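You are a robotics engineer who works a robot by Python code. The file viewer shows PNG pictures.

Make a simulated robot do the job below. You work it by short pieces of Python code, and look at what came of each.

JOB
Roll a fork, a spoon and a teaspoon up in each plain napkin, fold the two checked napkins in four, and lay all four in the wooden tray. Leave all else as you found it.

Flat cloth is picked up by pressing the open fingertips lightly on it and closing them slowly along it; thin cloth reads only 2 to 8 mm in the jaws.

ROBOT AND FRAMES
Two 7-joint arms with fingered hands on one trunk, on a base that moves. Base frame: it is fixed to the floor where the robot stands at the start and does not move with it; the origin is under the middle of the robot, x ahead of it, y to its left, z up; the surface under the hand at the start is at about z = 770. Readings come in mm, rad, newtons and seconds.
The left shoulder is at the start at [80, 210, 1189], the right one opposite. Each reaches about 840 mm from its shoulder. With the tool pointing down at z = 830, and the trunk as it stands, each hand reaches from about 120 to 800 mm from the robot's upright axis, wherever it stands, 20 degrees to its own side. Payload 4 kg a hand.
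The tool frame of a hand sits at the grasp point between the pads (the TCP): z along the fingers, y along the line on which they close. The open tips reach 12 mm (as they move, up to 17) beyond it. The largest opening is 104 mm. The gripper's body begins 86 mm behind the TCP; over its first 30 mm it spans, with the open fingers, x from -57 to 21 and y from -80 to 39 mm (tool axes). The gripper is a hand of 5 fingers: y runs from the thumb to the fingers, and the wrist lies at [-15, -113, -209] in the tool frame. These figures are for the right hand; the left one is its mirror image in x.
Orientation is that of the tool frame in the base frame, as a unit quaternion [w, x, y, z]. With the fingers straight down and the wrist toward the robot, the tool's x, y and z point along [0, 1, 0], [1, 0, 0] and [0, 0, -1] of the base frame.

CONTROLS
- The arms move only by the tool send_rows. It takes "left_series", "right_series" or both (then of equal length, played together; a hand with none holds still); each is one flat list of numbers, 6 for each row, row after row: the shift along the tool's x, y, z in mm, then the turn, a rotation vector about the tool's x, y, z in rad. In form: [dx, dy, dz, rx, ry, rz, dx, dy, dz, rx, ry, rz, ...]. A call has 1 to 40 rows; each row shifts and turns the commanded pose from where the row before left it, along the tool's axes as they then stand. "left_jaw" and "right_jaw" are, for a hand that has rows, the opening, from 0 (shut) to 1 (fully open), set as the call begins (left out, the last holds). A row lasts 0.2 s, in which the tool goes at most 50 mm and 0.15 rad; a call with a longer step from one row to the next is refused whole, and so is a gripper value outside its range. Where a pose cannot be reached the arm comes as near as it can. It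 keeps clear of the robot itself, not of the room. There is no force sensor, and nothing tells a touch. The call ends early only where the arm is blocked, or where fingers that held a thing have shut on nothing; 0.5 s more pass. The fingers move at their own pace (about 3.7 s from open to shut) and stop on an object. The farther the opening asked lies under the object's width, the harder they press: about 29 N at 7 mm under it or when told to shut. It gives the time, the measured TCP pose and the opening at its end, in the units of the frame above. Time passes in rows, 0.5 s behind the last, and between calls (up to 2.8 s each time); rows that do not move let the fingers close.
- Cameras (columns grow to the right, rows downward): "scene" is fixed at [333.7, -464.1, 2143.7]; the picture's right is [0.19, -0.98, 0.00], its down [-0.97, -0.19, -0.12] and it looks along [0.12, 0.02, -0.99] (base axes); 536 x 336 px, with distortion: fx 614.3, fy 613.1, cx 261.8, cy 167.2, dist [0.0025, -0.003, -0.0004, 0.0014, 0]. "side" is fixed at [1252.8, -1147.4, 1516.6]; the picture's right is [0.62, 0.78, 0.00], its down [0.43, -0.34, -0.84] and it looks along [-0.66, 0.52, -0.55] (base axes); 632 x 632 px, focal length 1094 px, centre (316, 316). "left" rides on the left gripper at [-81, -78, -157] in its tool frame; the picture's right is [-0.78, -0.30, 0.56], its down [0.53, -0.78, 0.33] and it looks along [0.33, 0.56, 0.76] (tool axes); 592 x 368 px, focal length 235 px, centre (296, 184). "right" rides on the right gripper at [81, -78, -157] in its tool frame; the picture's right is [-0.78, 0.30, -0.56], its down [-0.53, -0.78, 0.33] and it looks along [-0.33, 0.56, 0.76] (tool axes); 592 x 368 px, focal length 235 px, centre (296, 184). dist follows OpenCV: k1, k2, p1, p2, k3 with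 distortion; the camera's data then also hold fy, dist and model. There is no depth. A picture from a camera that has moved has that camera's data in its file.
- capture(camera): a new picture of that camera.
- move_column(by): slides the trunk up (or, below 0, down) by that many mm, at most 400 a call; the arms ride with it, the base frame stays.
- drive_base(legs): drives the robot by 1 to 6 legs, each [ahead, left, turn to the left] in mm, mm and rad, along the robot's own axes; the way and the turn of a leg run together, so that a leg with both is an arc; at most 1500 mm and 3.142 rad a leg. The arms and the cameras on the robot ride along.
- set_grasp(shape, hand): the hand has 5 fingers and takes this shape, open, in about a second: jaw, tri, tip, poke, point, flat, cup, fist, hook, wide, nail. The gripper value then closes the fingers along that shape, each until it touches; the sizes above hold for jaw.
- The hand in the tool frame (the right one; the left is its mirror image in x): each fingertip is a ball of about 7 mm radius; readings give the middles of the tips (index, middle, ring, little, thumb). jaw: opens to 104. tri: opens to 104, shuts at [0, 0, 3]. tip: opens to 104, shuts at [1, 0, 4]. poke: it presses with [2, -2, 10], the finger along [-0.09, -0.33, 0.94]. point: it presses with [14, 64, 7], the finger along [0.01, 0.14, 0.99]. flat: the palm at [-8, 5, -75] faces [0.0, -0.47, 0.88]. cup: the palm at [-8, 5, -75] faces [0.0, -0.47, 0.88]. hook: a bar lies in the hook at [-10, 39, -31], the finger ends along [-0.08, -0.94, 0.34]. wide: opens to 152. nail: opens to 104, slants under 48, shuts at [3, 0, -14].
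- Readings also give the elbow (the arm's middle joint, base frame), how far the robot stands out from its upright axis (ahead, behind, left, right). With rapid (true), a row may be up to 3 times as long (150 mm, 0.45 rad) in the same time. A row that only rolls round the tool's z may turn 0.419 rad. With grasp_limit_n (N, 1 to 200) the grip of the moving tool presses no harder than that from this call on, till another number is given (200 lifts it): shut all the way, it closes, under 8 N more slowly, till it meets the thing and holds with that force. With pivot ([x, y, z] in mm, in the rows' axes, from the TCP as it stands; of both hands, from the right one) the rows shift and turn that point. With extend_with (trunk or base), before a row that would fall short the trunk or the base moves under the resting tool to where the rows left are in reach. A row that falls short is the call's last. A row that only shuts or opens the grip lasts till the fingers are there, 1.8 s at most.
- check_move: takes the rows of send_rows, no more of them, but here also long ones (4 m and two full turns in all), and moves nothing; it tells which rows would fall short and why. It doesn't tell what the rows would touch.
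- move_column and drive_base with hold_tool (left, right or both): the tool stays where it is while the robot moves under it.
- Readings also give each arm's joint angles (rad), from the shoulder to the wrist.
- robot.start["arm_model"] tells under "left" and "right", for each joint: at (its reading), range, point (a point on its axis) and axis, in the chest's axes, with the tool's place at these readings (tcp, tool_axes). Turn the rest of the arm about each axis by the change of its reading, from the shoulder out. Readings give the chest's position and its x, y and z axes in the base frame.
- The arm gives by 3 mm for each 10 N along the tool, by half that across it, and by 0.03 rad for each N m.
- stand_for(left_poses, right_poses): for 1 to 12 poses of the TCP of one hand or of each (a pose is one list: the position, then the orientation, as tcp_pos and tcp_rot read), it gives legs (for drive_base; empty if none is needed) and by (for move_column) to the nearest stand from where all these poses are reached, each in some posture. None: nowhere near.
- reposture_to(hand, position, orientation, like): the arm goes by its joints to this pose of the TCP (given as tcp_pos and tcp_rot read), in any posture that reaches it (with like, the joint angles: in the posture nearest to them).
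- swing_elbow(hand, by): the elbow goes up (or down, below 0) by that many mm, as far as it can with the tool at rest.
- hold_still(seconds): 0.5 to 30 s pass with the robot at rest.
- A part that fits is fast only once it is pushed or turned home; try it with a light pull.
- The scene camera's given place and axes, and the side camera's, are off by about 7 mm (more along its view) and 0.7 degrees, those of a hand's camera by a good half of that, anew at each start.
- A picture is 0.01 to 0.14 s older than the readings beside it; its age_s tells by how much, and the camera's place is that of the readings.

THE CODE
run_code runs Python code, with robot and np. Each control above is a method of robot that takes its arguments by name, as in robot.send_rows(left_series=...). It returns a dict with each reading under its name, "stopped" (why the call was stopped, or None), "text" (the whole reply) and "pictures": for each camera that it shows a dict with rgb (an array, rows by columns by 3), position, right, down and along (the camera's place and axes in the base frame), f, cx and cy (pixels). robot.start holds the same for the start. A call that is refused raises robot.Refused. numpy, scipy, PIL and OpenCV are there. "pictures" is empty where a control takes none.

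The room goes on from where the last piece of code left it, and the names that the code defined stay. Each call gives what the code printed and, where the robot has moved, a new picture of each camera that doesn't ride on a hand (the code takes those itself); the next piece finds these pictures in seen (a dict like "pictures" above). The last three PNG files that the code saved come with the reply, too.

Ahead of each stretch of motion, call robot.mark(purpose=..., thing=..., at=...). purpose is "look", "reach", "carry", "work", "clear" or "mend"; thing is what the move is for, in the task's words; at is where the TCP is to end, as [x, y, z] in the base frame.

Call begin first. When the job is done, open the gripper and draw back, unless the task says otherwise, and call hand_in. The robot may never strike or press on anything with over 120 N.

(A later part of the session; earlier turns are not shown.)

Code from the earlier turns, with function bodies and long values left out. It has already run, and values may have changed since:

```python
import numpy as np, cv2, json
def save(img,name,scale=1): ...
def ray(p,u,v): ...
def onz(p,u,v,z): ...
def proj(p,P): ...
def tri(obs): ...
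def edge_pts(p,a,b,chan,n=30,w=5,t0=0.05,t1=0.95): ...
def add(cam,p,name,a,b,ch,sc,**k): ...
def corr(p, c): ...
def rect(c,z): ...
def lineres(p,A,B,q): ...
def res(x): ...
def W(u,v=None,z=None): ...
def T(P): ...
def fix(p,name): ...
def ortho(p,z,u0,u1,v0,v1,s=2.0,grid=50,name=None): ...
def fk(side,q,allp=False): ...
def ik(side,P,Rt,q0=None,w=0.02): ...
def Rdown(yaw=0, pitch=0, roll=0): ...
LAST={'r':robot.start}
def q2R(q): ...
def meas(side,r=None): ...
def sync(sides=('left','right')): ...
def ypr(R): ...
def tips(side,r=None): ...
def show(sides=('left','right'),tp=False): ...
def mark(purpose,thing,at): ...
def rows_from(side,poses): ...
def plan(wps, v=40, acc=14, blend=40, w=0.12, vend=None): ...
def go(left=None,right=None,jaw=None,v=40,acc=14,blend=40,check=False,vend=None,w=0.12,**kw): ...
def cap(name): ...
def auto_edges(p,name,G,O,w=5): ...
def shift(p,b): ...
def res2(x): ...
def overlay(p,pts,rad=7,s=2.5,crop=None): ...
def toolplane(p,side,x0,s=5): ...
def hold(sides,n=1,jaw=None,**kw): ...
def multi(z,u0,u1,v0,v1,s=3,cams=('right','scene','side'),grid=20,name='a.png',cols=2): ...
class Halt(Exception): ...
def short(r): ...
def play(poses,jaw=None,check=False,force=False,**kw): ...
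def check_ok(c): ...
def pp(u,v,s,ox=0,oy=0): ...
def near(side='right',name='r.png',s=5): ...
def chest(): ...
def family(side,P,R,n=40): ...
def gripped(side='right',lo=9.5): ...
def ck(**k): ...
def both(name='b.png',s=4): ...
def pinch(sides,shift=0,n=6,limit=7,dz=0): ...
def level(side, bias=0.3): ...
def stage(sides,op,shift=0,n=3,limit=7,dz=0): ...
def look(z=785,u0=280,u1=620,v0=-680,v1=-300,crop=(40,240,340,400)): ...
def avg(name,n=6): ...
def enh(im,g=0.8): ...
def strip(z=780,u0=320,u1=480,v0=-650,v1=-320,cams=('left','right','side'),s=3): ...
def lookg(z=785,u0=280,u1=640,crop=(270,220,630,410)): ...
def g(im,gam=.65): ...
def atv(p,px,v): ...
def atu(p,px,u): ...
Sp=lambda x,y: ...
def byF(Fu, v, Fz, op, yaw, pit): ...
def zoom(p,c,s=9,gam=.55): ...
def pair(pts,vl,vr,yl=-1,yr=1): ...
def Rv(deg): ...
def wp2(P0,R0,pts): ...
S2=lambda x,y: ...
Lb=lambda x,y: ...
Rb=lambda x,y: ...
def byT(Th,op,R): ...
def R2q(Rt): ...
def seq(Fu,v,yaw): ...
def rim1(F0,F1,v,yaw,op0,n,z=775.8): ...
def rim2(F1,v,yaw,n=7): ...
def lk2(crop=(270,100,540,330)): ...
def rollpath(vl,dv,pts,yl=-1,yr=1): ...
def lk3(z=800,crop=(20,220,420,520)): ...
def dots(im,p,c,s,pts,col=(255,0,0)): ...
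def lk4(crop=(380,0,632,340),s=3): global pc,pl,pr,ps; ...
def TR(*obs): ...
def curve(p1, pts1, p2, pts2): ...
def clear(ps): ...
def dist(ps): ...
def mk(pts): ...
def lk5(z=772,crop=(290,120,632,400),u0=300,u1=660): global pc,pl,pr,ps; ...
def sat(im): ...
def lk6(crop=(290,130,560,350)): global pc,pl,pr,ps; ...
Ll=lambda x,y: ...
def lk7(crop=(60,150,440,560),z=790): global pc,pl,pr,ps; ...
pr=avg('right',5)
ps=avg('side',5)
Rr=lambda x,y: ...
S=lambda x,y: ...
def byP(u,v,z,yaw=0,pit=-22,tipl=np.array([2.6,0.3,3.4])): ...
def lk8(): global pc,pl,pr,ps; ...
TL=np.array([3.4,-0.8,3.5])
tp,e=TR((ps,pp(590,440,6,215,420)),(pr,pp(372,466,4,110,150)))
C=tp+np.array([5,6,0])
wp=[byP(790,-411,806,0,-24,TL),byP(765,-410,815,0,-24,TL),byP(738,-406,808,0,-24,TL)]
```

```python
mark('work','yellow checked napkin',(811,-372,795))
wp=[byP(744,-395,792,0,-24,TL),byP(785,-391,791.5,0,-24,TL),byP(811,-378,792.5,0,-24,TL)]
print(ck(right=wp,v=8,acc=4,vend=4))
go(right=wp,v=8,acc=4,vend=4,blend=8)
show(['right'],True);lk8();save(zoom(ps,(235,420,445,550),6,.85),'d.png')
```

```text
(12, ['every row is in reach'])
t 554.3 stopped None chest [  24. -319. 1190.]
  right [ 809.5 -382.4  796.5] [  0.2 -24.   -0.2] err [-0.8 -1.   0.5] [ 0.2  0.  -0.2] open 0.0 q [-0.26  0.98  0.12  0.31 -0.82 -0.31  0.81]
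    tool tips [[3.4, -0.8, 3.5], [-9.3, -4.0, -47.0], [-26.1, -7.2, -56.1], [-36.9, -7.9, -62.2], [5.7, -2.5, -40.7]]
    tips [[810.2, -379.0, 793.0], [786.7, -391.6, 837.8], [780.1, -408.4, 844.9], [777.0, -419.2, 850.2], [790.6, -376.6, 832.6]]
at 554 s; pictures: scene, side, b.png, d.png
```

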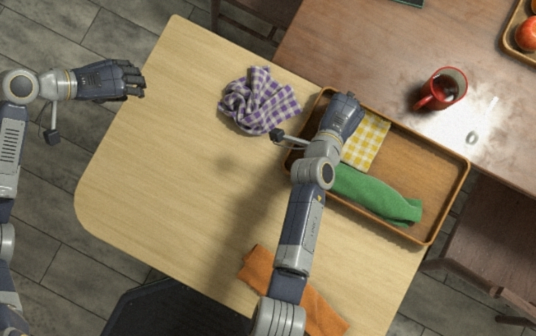

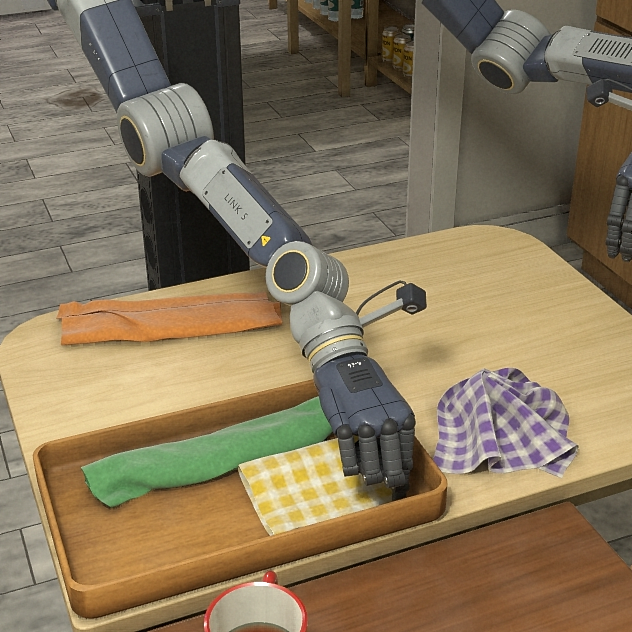

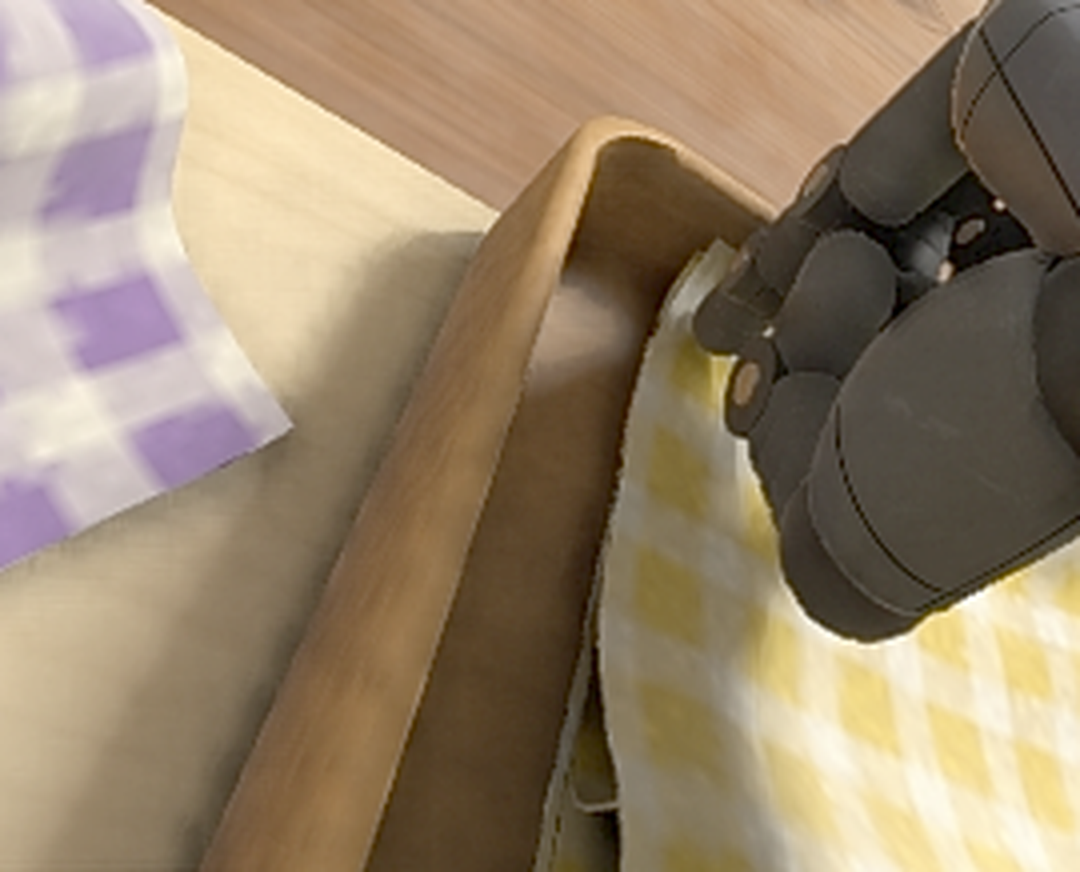

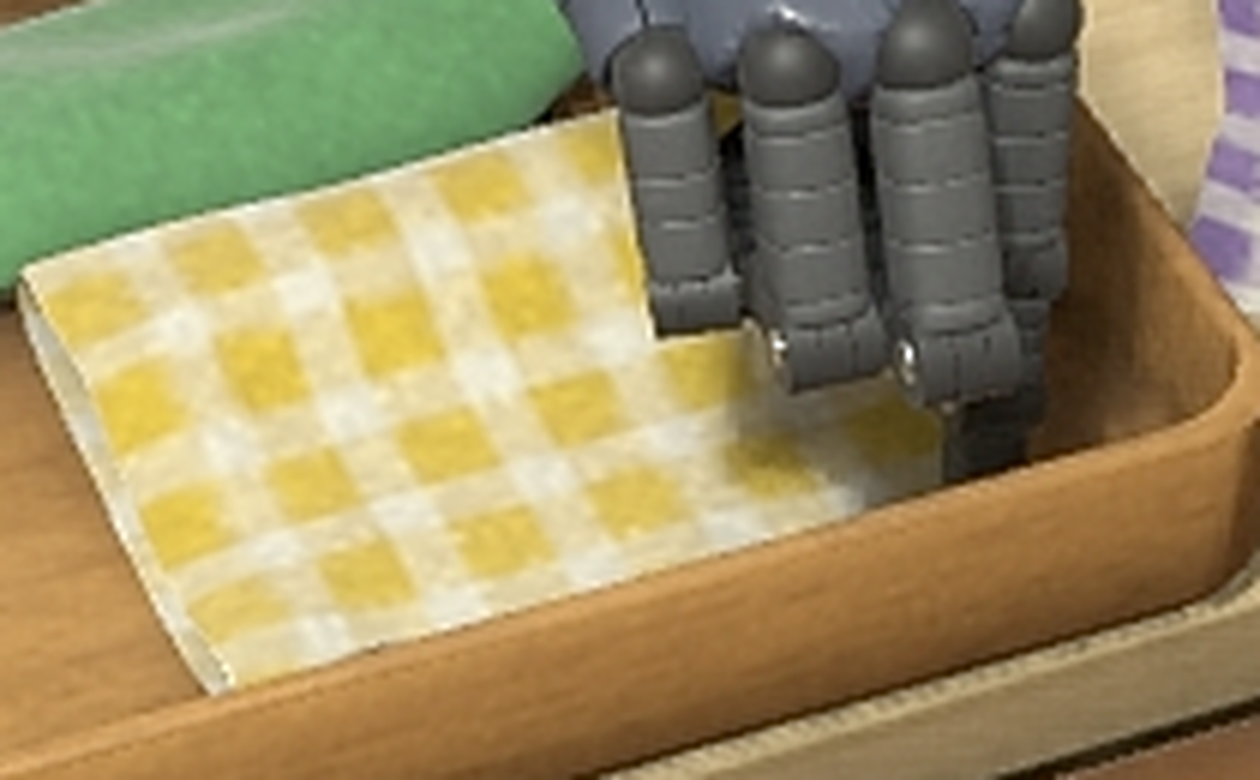

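```python
mark('clear','yellow checked napkin',(520,-380,900))
wp=[byP(808,-378,825,0,-24,TL),((740,-380,875),Rdown(0,-20,5)),((520,-380,900),Rdown(0,-5,35))]
print(ck(right=wp,v=40,acc=8,vend=10))
go(right=wp,v=40,acc=8,vend=10,blend=30)
r=robot.set_grasp(shape='jaw',hand='right');LAST['r']=r
show()
pl=avg('left',3);pr=avg('right',3);ps=avg('side',3);pc=avg('scene',4)
ortho(pc,785,600,860,-560,-100,2.8,name='a.png',grid=20)
save(np.hstack([g(pl['rgb'],.75),g(pr['rgb'],.75)]),'b.png',1.35)
save(zoom(ps,(220,350,600,550),4,.9),'d.png')
```

```text
(12, ['every row is in reach'])
t 558.8 stopped None chest [  23. -320. 1189.]
  left [600.4  14.6 879.9] [-50.  -20.3  -0.3] err [ 0.4 -0.4 -0.1] [ 0.  -0.3 -0.3] open 24.2 q [ 0.98  0.88 -0.83  1.02  1.54 -1.31 -1.25]
  right [ 519.8 -380.8  900.4] [ 0.  -4.9 34.8] err [-0.2 -0.8  0.4] [ 0.   0.1 -0.2] open 94.9 q [-0.34  0.2   0.32  1.89  0.43 -1.29  0.24]
at 559 s; pictures: scene, side, a.png, b.png, d.png
```

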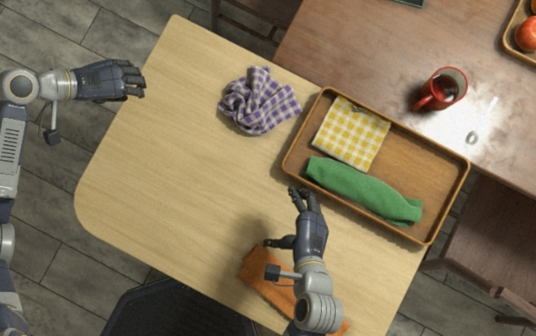

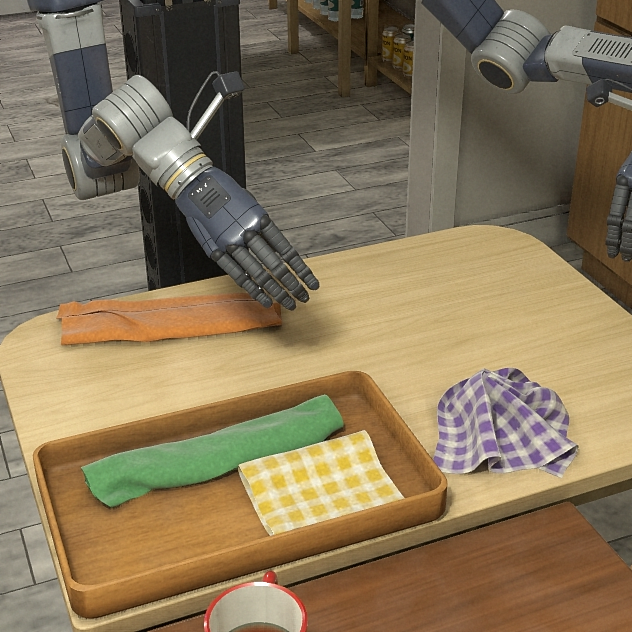

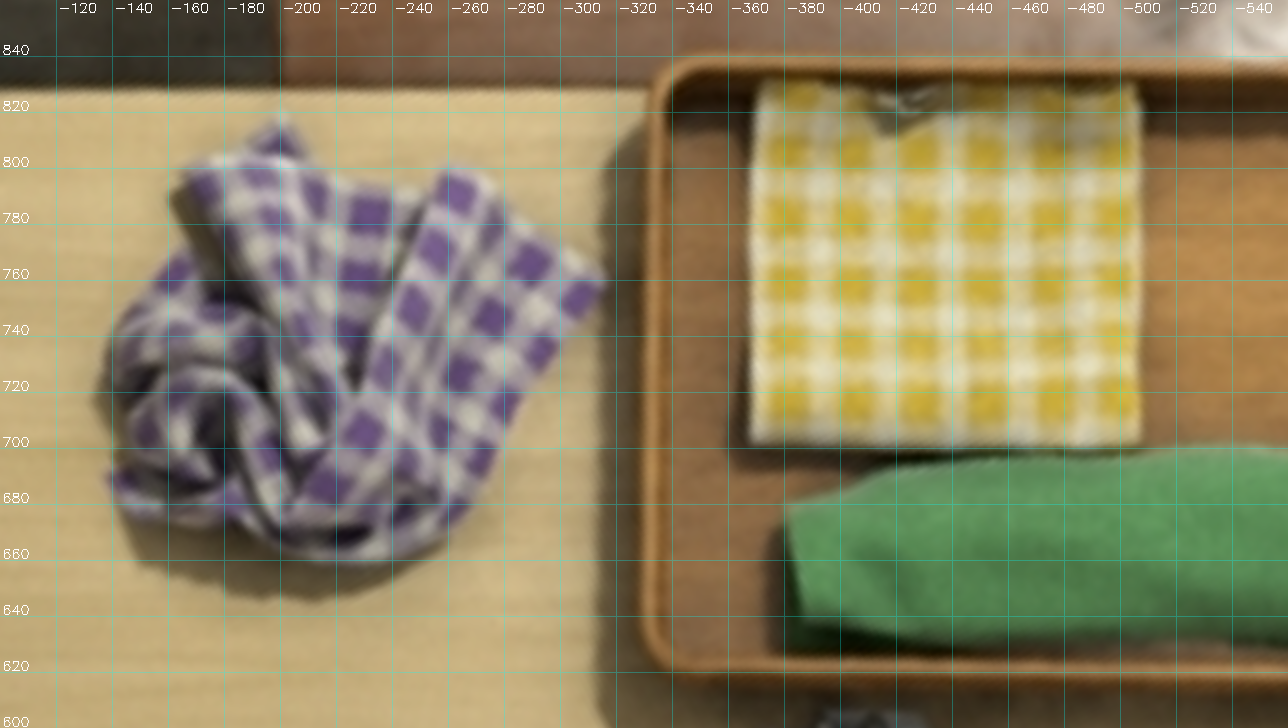

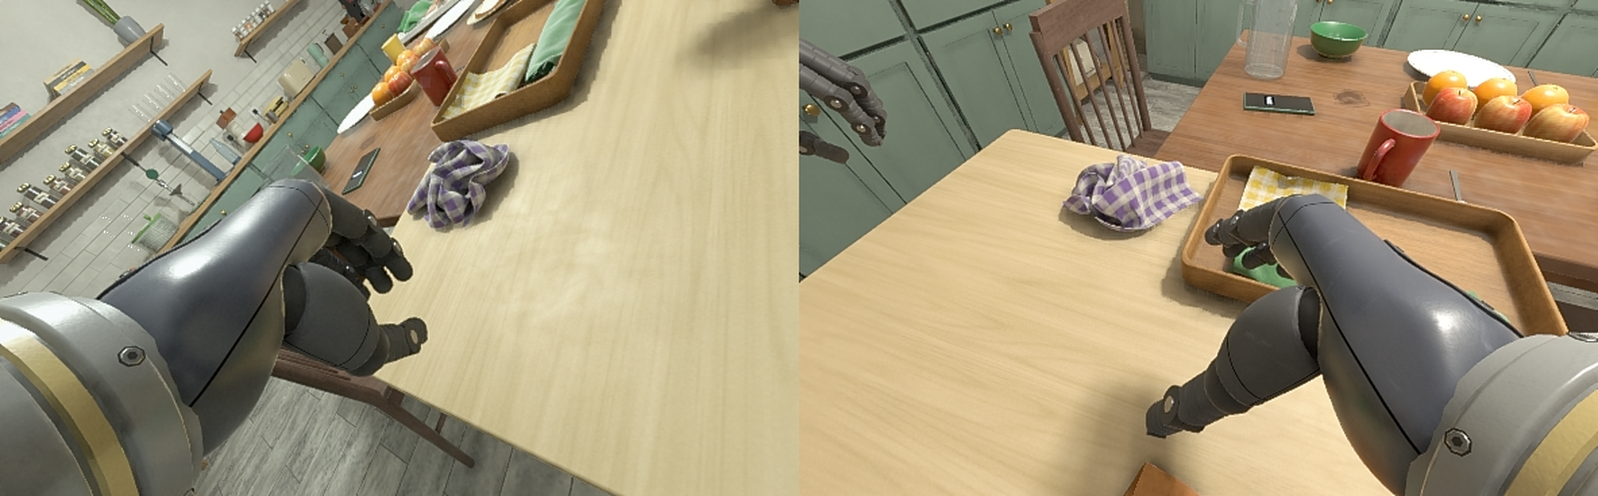

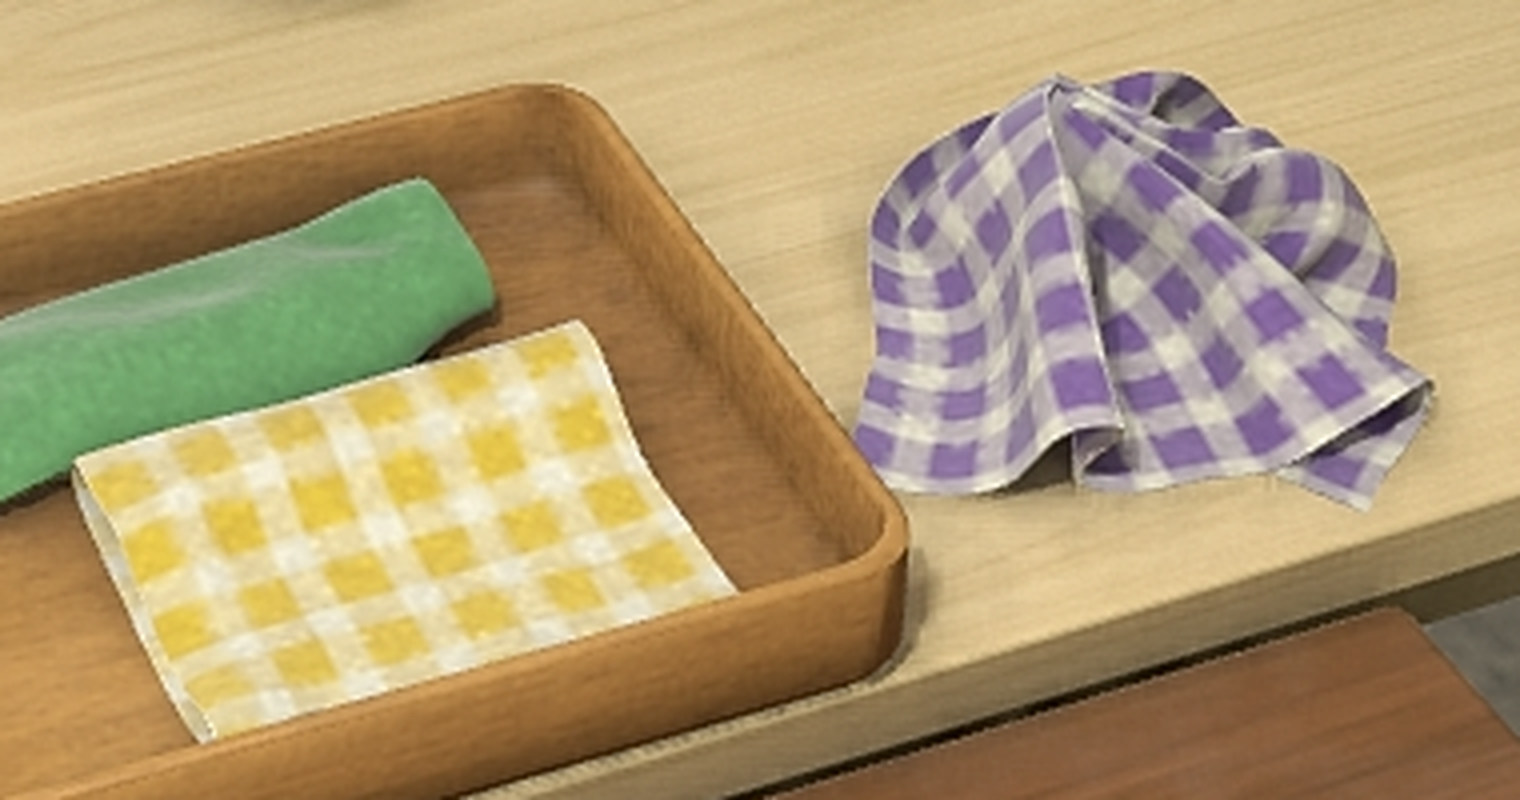

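```python
pl=avg('left',6);pr=avg('right',6)
save(zoom(pl,(295,95,390,180),11,.8),'a.png')
save(zoom(pr,(185,105,305,180),10,.8),'b.png')
save(zoom(pc,(210,58,310,145),10,.8),'d.png')
```

```text
at 559 s; pictures: a.png, b.png, d.png
```

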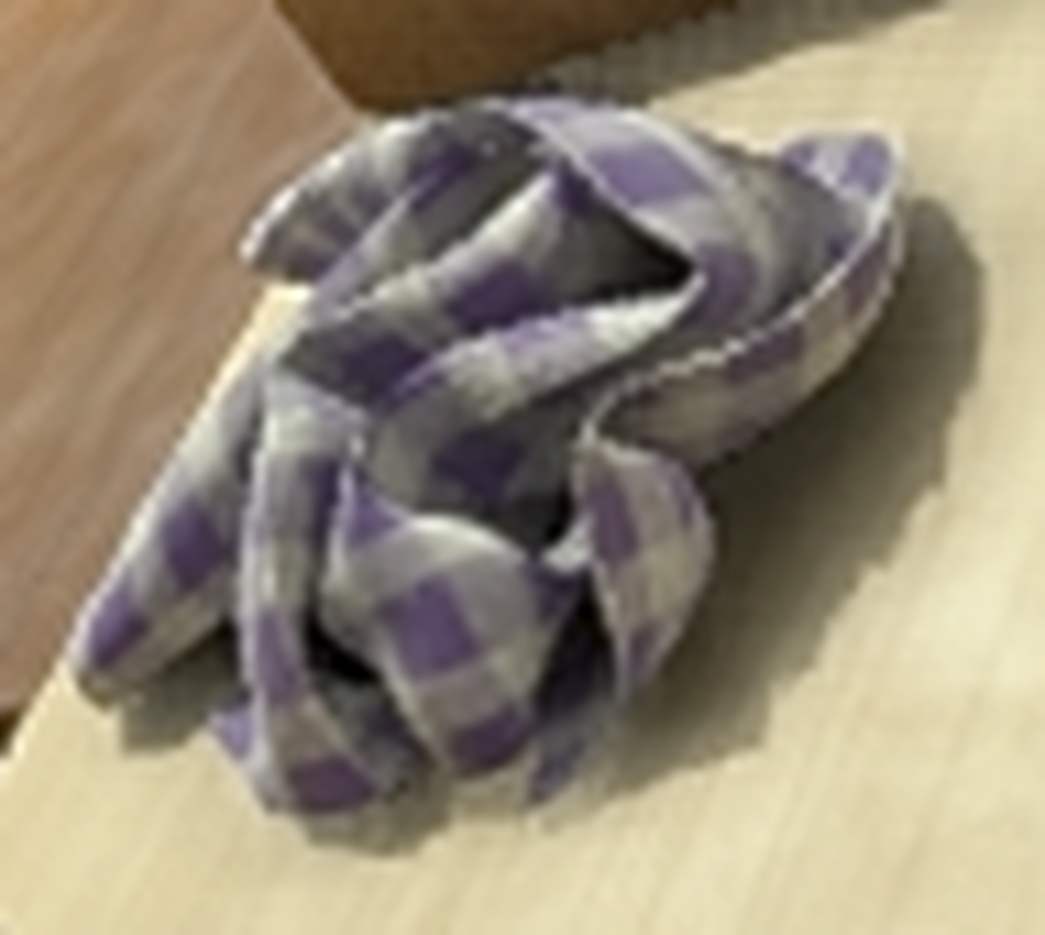

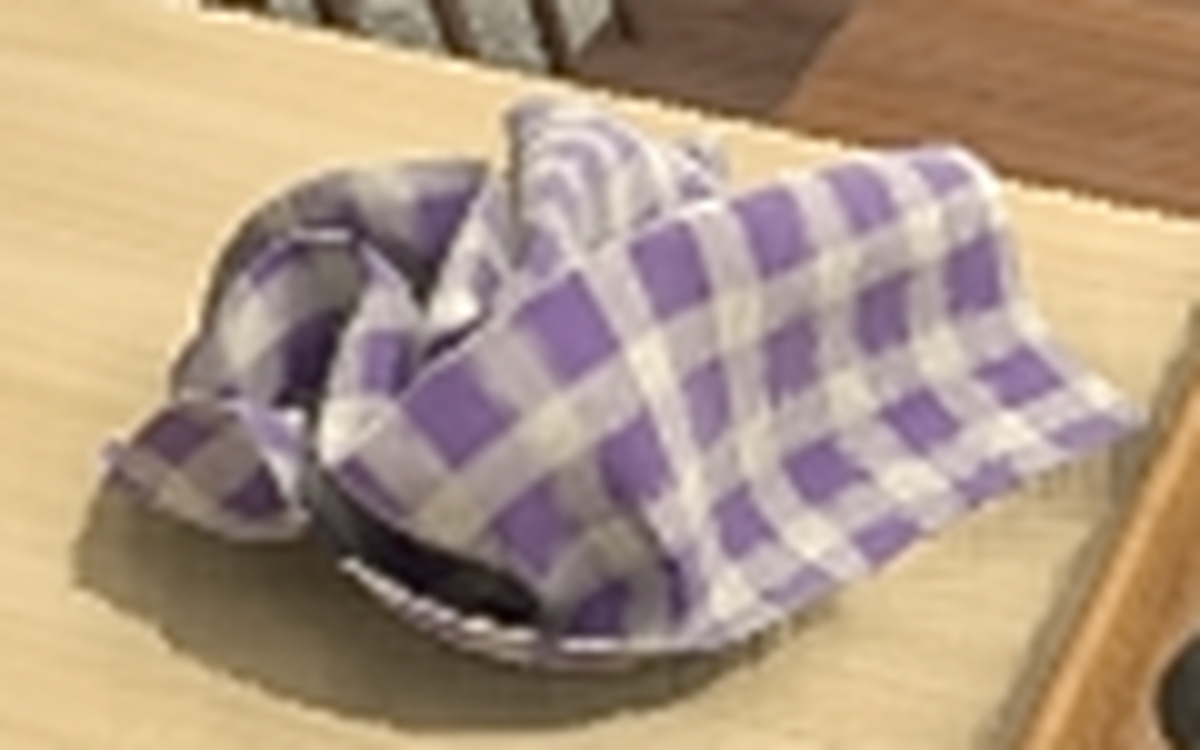

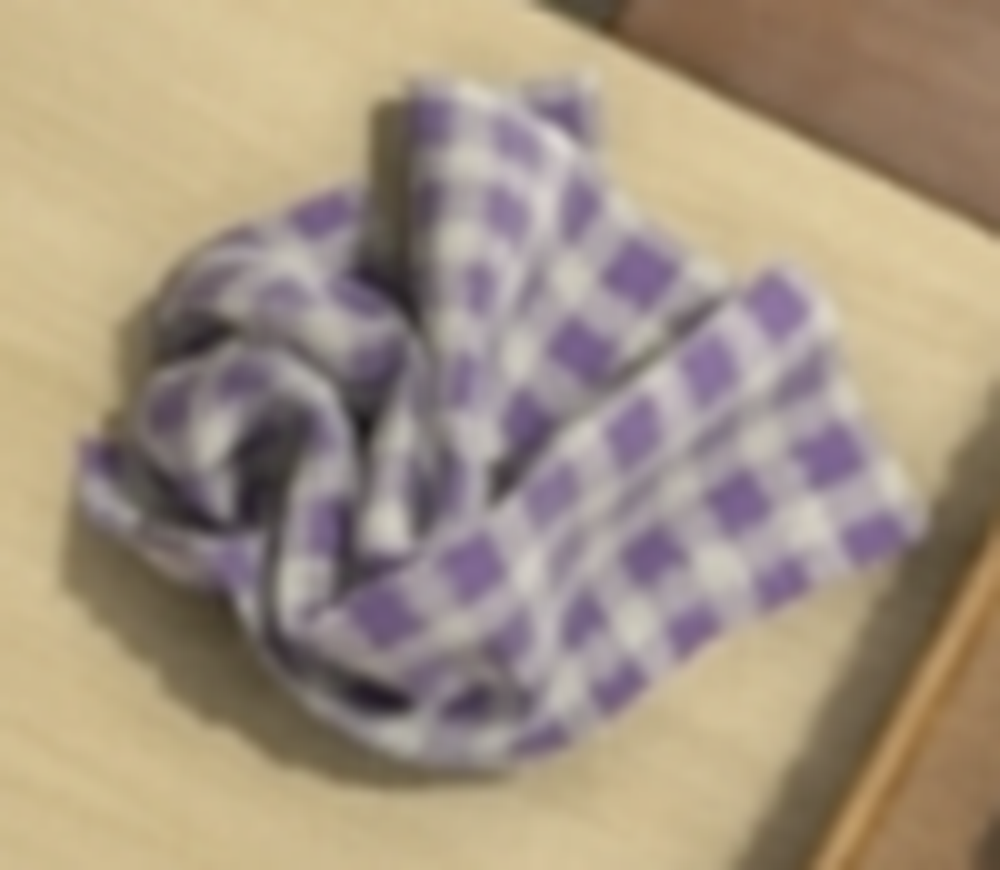

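```python
print(TR((pr,pp(105,455,10,185,105)),(pl,pp(535,800,11,295,95)),(pc,pp(80,440,10,210,58))))
curve(pr,[pp(*q,10,185,105) for q in [(140,425),(180,402),(240,400),(300,415)]],pl,[pp(*q,11,295,95) for q in [(535,800),(620,720),(605,620),(580,500),(590,430),(620,385),(720,345)]])
mark('reach','purple checked napkin',(678,-150,795))
wp=[((640,-80,880),Rdown(-25,-15)),((662,-140,850),Rdown(-5,-12))]
print(ck(left=wp))
go(left=wp,v=35,acc=10,vend=8,jaw={'left':26})
show(['left'])
pl=avg('left',5);ps=avg('side',3)
save(zoom(pl,(220,110,480,368),4,.7),'a.png');save(zoom(ps,(420,300,620,490),5,.9),'d.png')
```

```text
(array([ 690.6, -137.1,  772.5]), [0.6, 1.6, 1.9])
   [ 674.3 -163.1  799.9] [0.1, 0.1]
   [ 673.5 -173.6  808.2] [0.4, 0.4]
   [ 679.7 -179.9  804.3] [1.4, 1.4]
   [ 685.9 -186.1  798.1] [1.1, 1.1]
(9, ['every row is in reach'])
t 561.4 stopped None chest [  23. -320. 1189.]
  left [ 662.7 -141.5  851.7] [ -4.9 -12.1  -0.5] err [ 0.7 -1.5  1.7] [ 0.1 -0.1 -0.5] open 25.8 q [ 0.57  0.7  -0.95  1.38  0.3  -0.97  0.35]
at 561 s; pictures: scene, side, a.png, d.png
```

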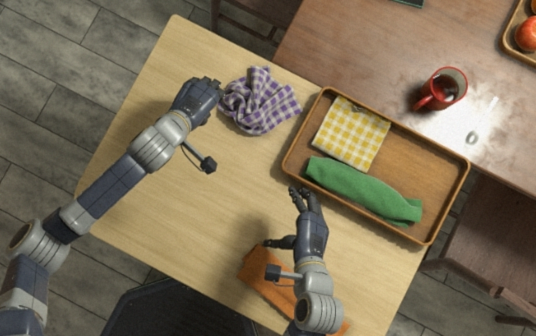

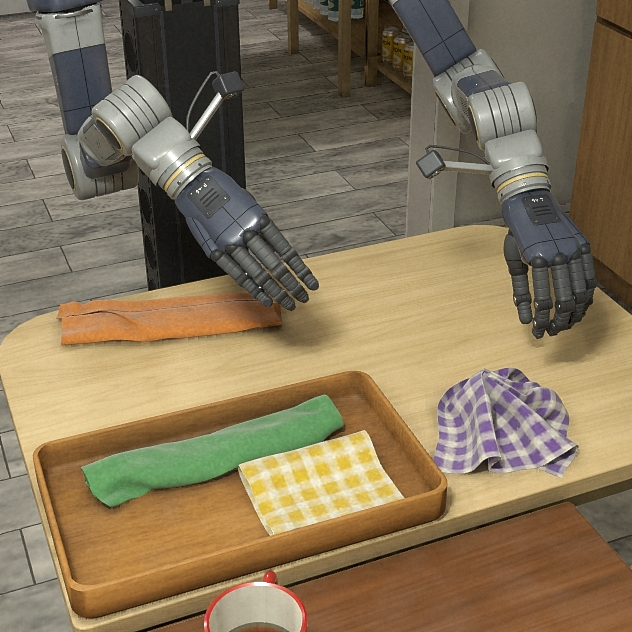

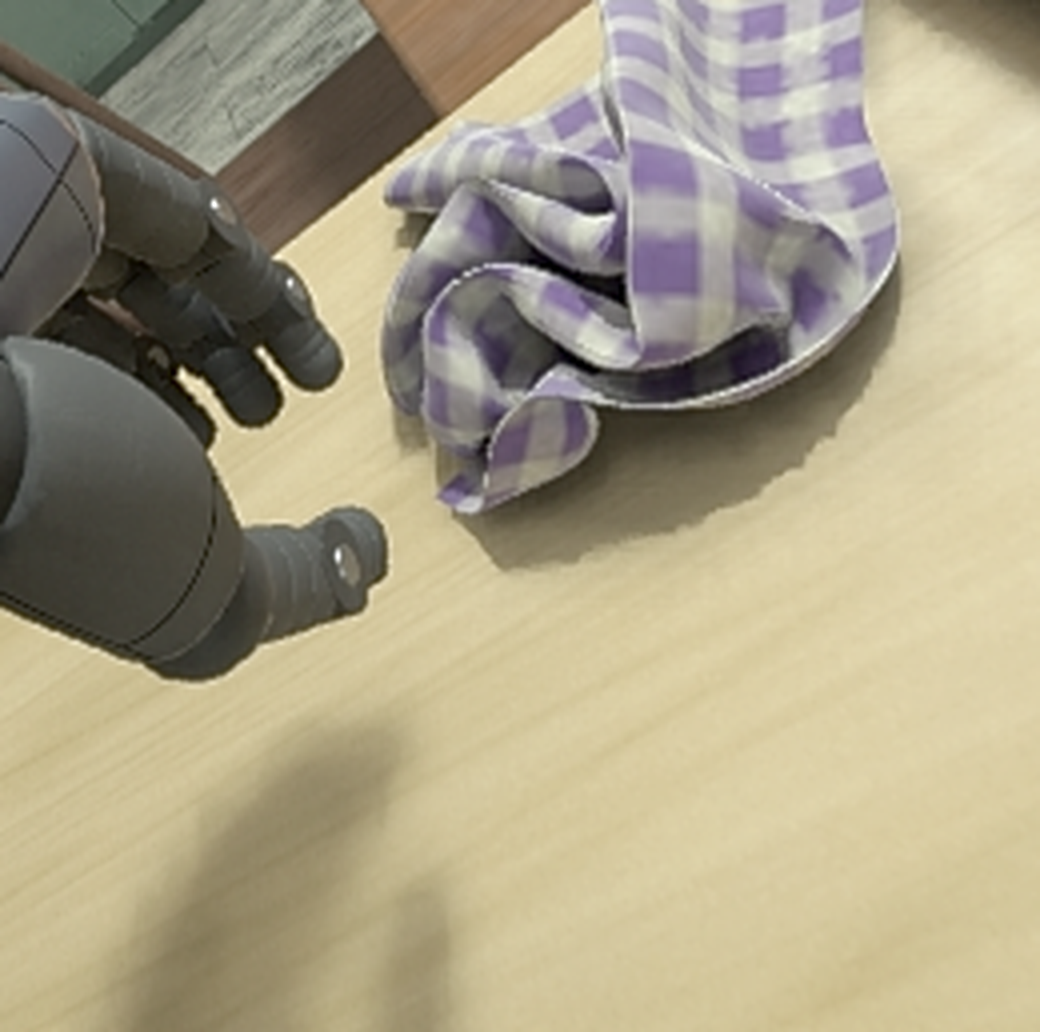

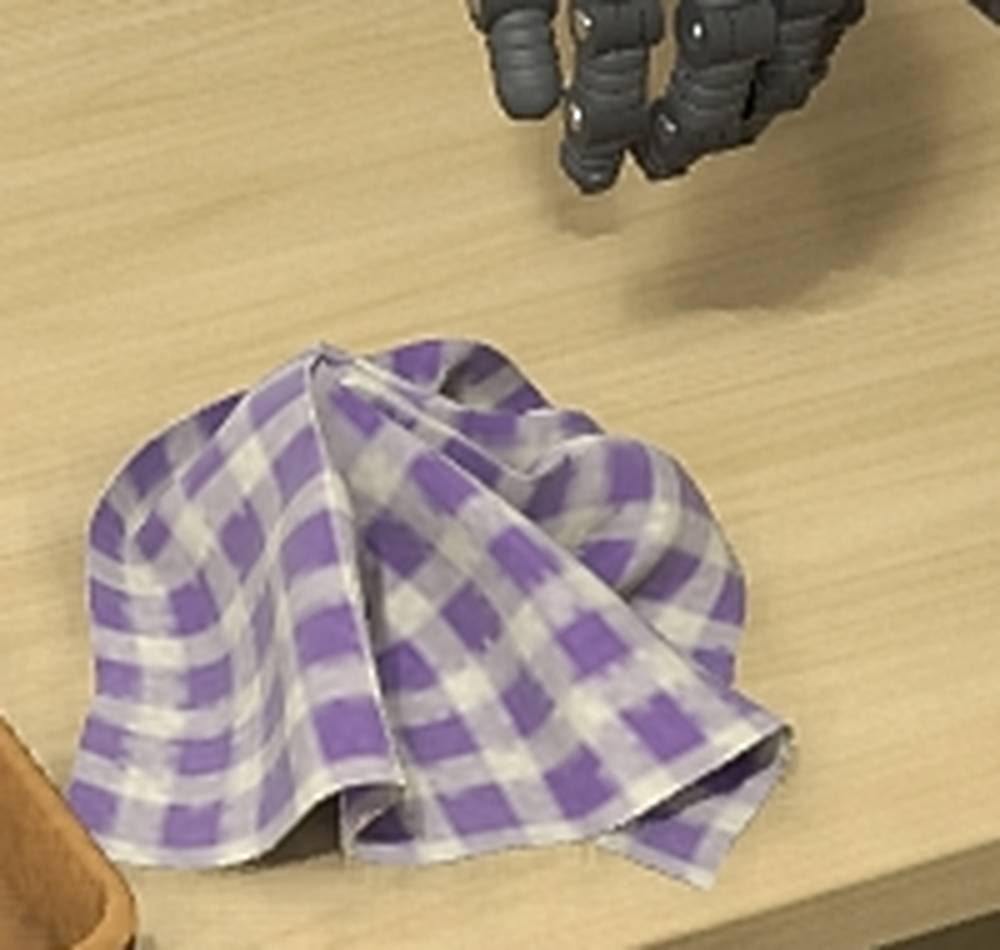

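```python
pr=avg('right',6)
L=lambda x,y:pp(x,y,10,310,190)
save(zoom(pl,(310,170,400,260),11,.6),'a.png')
save(zoom(pr,(188,118,238,168),18,.7),'b.png')
```

```text
at 561 s; pictures: a.png, b.png
```

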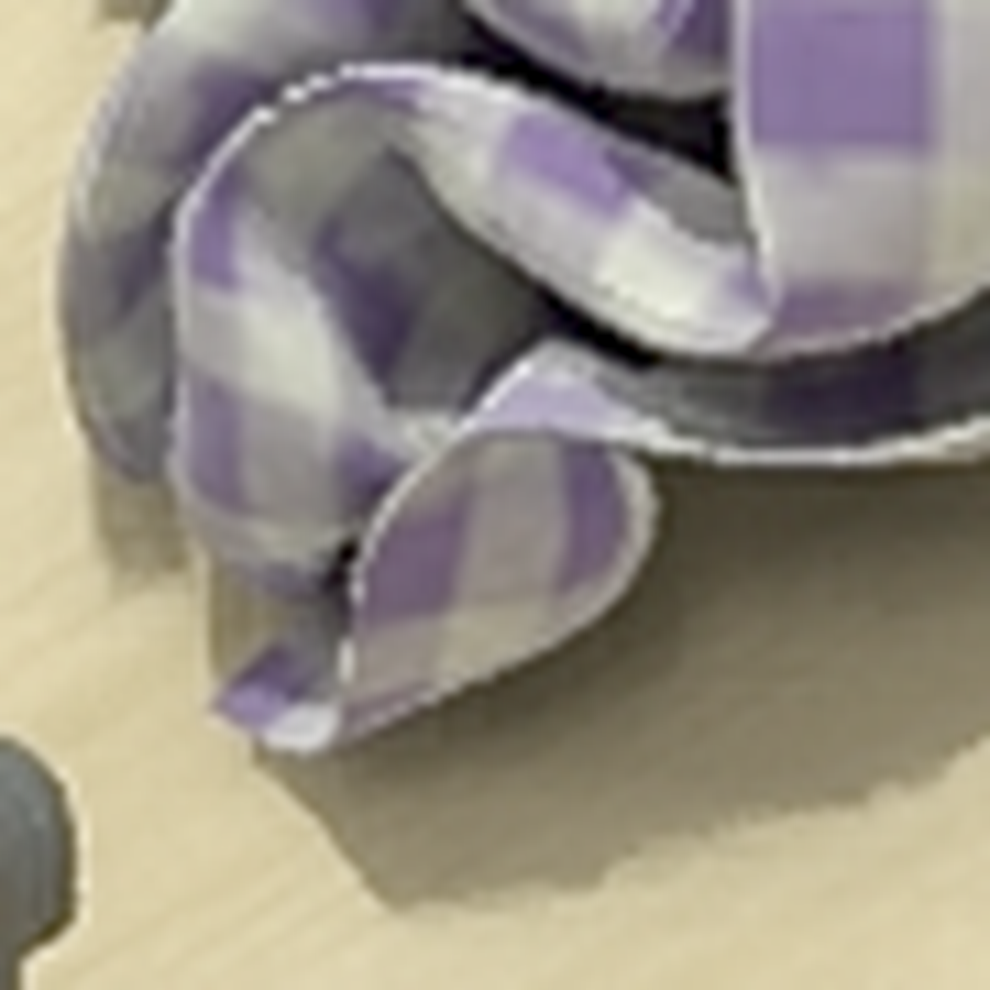

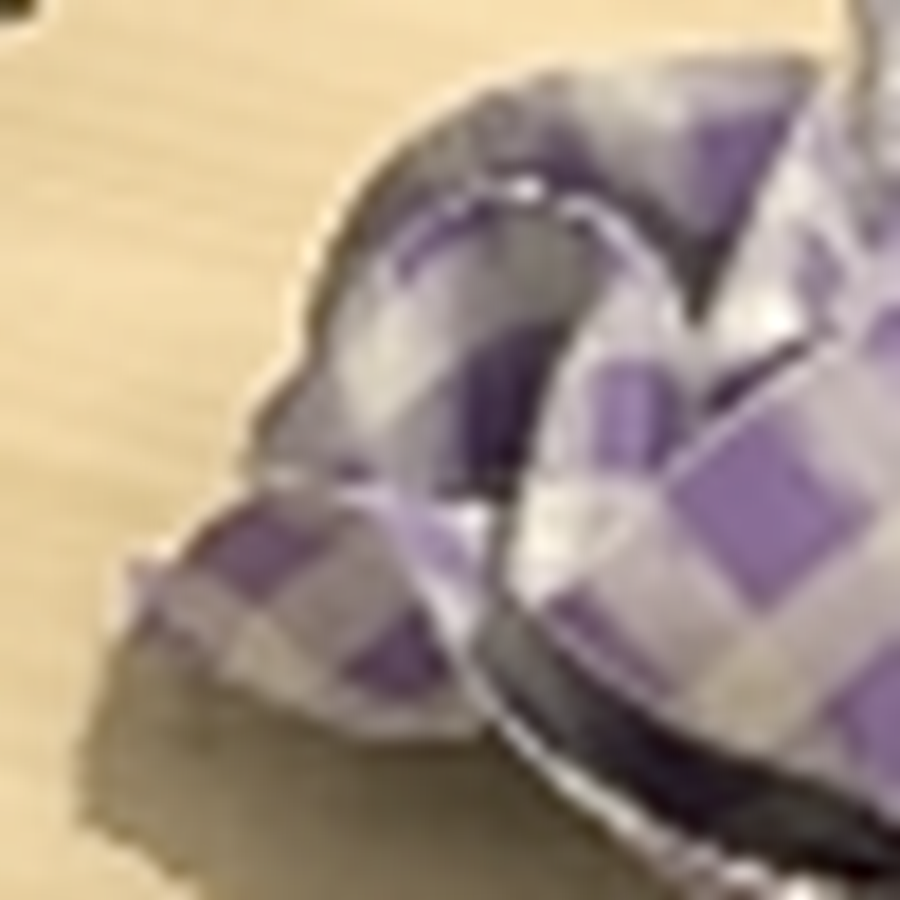

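```python
L=lambda x,y:pp(x,y,11,310,170);Rr=lambda x,y:pp(x,y,18,188,118)
print('tip',TR((pl,L(213,708)),(pr,Rr(128,562))))
print('ridge');curve(pl,[L(*q) for q in [(342,700),(350,600),(380,510),(440,445),(500,395),(550,342)]],pr,[Rr(*q) for q in [(140,600),(175,555),(220,500),(270,470),(340,485),(400,490),(480,510)]])
print('edge');curve(pl,[L(*q) for q in [(320,748),(420,705),(520,650),(610,590),(655,500)]],pr,[Rr(*q) for q in [(130,610),(200,660),(290,715),(380,742),(480,730)]])
for q in [(180,480),(260,580),(340,560),(280,640)]: print(q,T(onz(pl,*L(*q),776)).round(0))
```

```text
tip (array([ 691.3, -136.6,  773.8]), [0.1, 0.1])
ridge
   [ 674.7 -153.3  787.7] [0.1, 0.1]
   [ 677.1 -160.6  796.6] [0.0, 0.0]
   [ 677.5 -168.7  804.7] [0.0, 0.0]
   [ 677.9 -176.5  806.9] [0.0, 0.0]
   [ 678.4 -183.2  807.5] [0.0, 0.0]
   [ 683.5 -188.5  802.5] [0.1, 0.1]
edge
   [ 677.  -147.8  781.6] [1.3, 1.3]
   [ 663.7 -162.5  798.1] [0.4, 0.4]
   [ 679.3 -166.7  771.1] [0.0, 0.0]
   [ 677.2 -177.6  774.9] [0.0, 0.0]
   [ 679.3 -185.7  778.1] [1.1, 1.1]
(180, 480) [ 716. -144.  776.]
(260, 580) [ 699. -148.  776.]
(340, 560) [ 696. -156.  776.]
(280, 640) [ 692. -147.  776.]
at 561 s; pictures: none, as the robot has not moved
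```

```python
R=Rdown(0,-5)
go(left=[((672,-154.5,815),Rdown(0,-7)),((673.5,-155,783.5),R)],v=14,acc=6,vend=3,blend=10,jaw={'left':19})
show(['left'],True)
pl=cap('left');a=zoom(pl,(240,150,400,310),5,.7)
hold(['left'],1,jaw={'left':0},grasp_limit_n=10)
show(['left'],True)
pl=cap('left');pr=cap('right');ps=cap('side')
save(np.hstack([a,zoom(pl,(240,150,400,310),5,.7)]),'a.png');save(zoom(pr,(165,80,305,180),7,.8),'b.png')
```

```text
t 564.1 stopped None chest [  23. -321. 1189.]
  left [ 673.7 -155.6  784.8] [ 0.1 -5.1 -0.4] err [ 0.2 -0.6  1.3] [ 0.1 -0.1 -0.4] open 17.9 q [ 0.41  0.73 -0.92  1.12  0.24 -0.93  0.48]
    tool tips [[-5.7, 17.0, 4.4], [11.2, 15.9, 4.2], [27.7, 16.9, -0.8], [42.4, 19.1, -12.5], [0.2, -16.4, 3.4]]
    tips [[691.1, -161.3, 782.0], [689.9, -144.4, 782.0], [690.5, -127.8, 786.9], [691.6, -113.0, 798.7], [657.7, -155.4, 779.9]]
t 565.2 stopped None chest [  23. -320. 1189.]
  left [ 673.8 -155.8  784.2] [ 0.1 -5.1 -0.5] err [ 0.3 -0.8  0.7] [ 0.1 -0.1 -0.5] open 0.0 q [ 0.41  0.73 -0.92  1.12  0.24 -0.93  0.48]
    tool tips [[-7.1, 4.8, 5.2], [12.2, 4.0, 5.0], [26.8, 1.5, 1.0], [43.1, 4.4, -12.5], [0.3, -9.0, 3.9]]
    tips [[679.1, -163.0, 779.5], [678.2, -143.7, 779.5], [675.4, -129.0, 783.1], [677.0, -112.6, 796.7], [665.2, -155.6, 779.5]]
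at 565 s; pictures: scene, side, a.png, b.png
```

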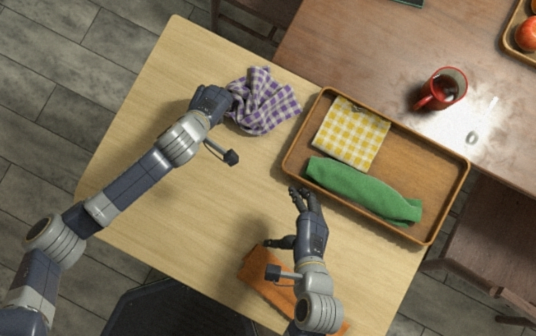

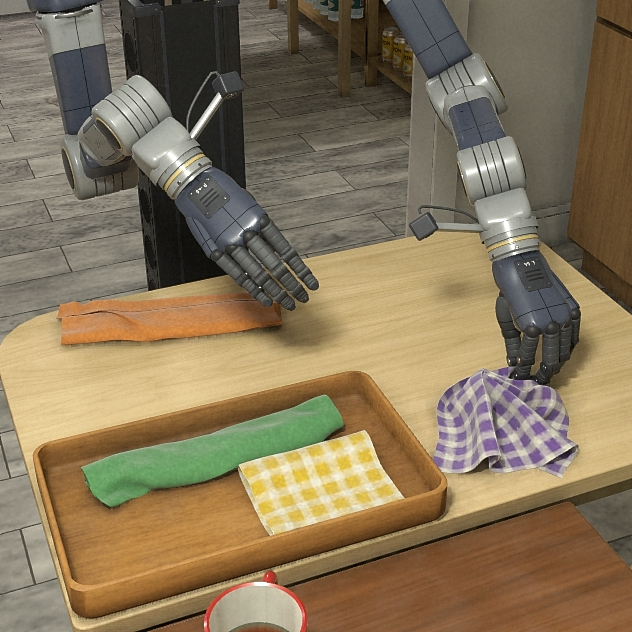

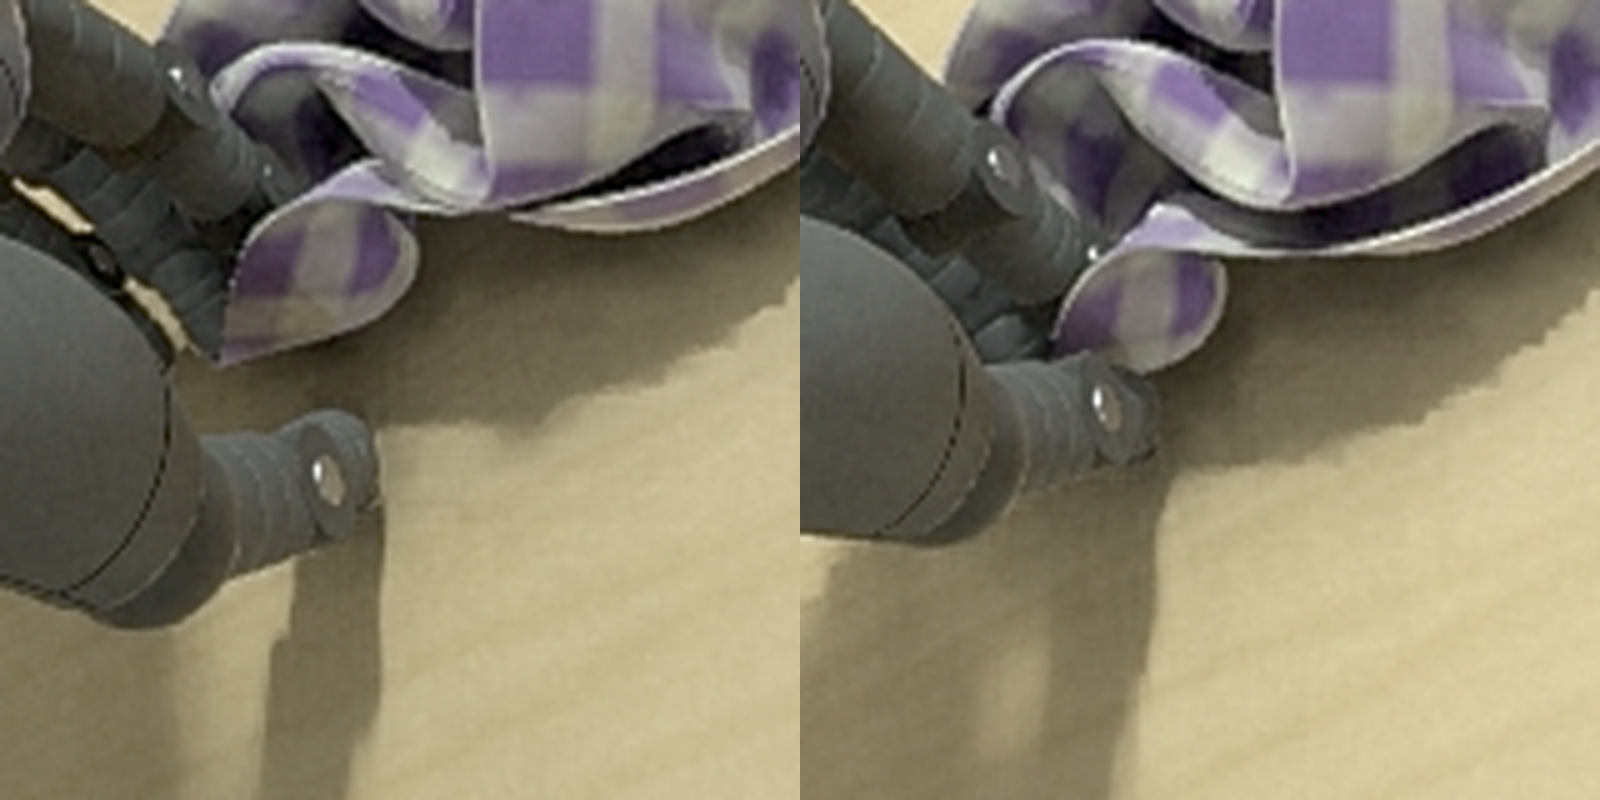

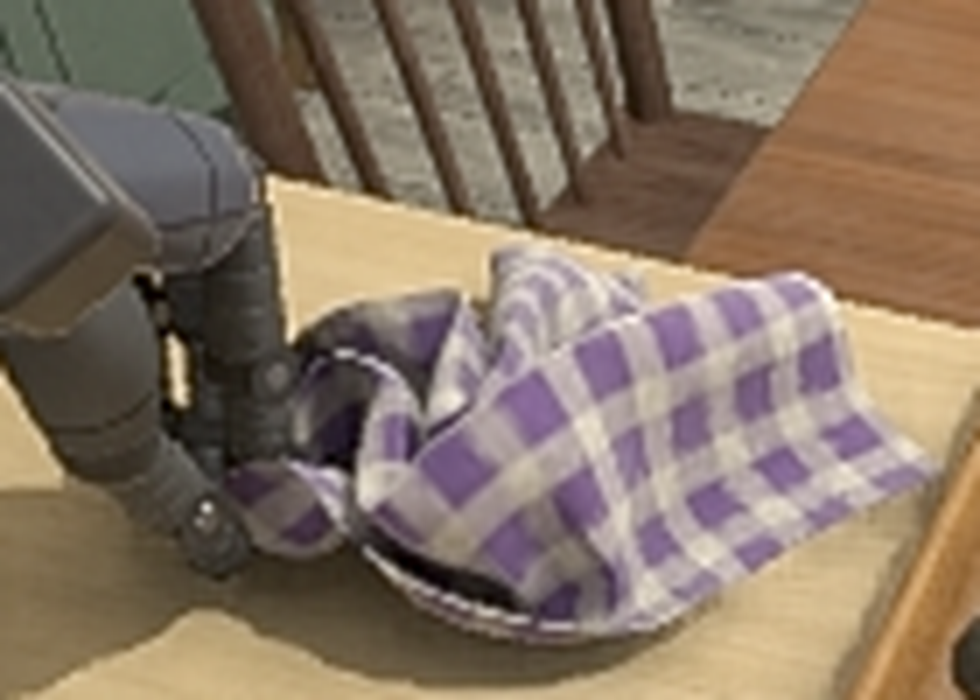

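```python
mark('carry','purple checked napkin',(510,-90,1150))
go(left=[((672,-155,802),Rdown(0,-6)),((655,-150,880),Rdown(-2,-14))],v=24,acc=5,vend=18,blend=10,grasp_limit_n=12)
show(['left'])
pl=cap('left');pr=cap('right');ps=cap('side')
save(np.hstack([g(pl['rgb'],.75),g(pr['rgb'],.75)]),'b.png',1.35)
save(zoom(ps,(400,240,620,490),4,.9),'d.png')
```

```text
t 567.2 stopped None chest [  23. -320. 1190.]
  left [ 654.5 -149.9  880.9] [ -2.1 -14.2  -0.2] err [-0.5  0.1  0.9] [-0.1 -0.2 -0.2] open 0.0 q [ 0.56  0.69 -0.95  1.48  0.21 -1.05  0.45]
at 568 s; pictures: scene, side, b.png, d.png
```

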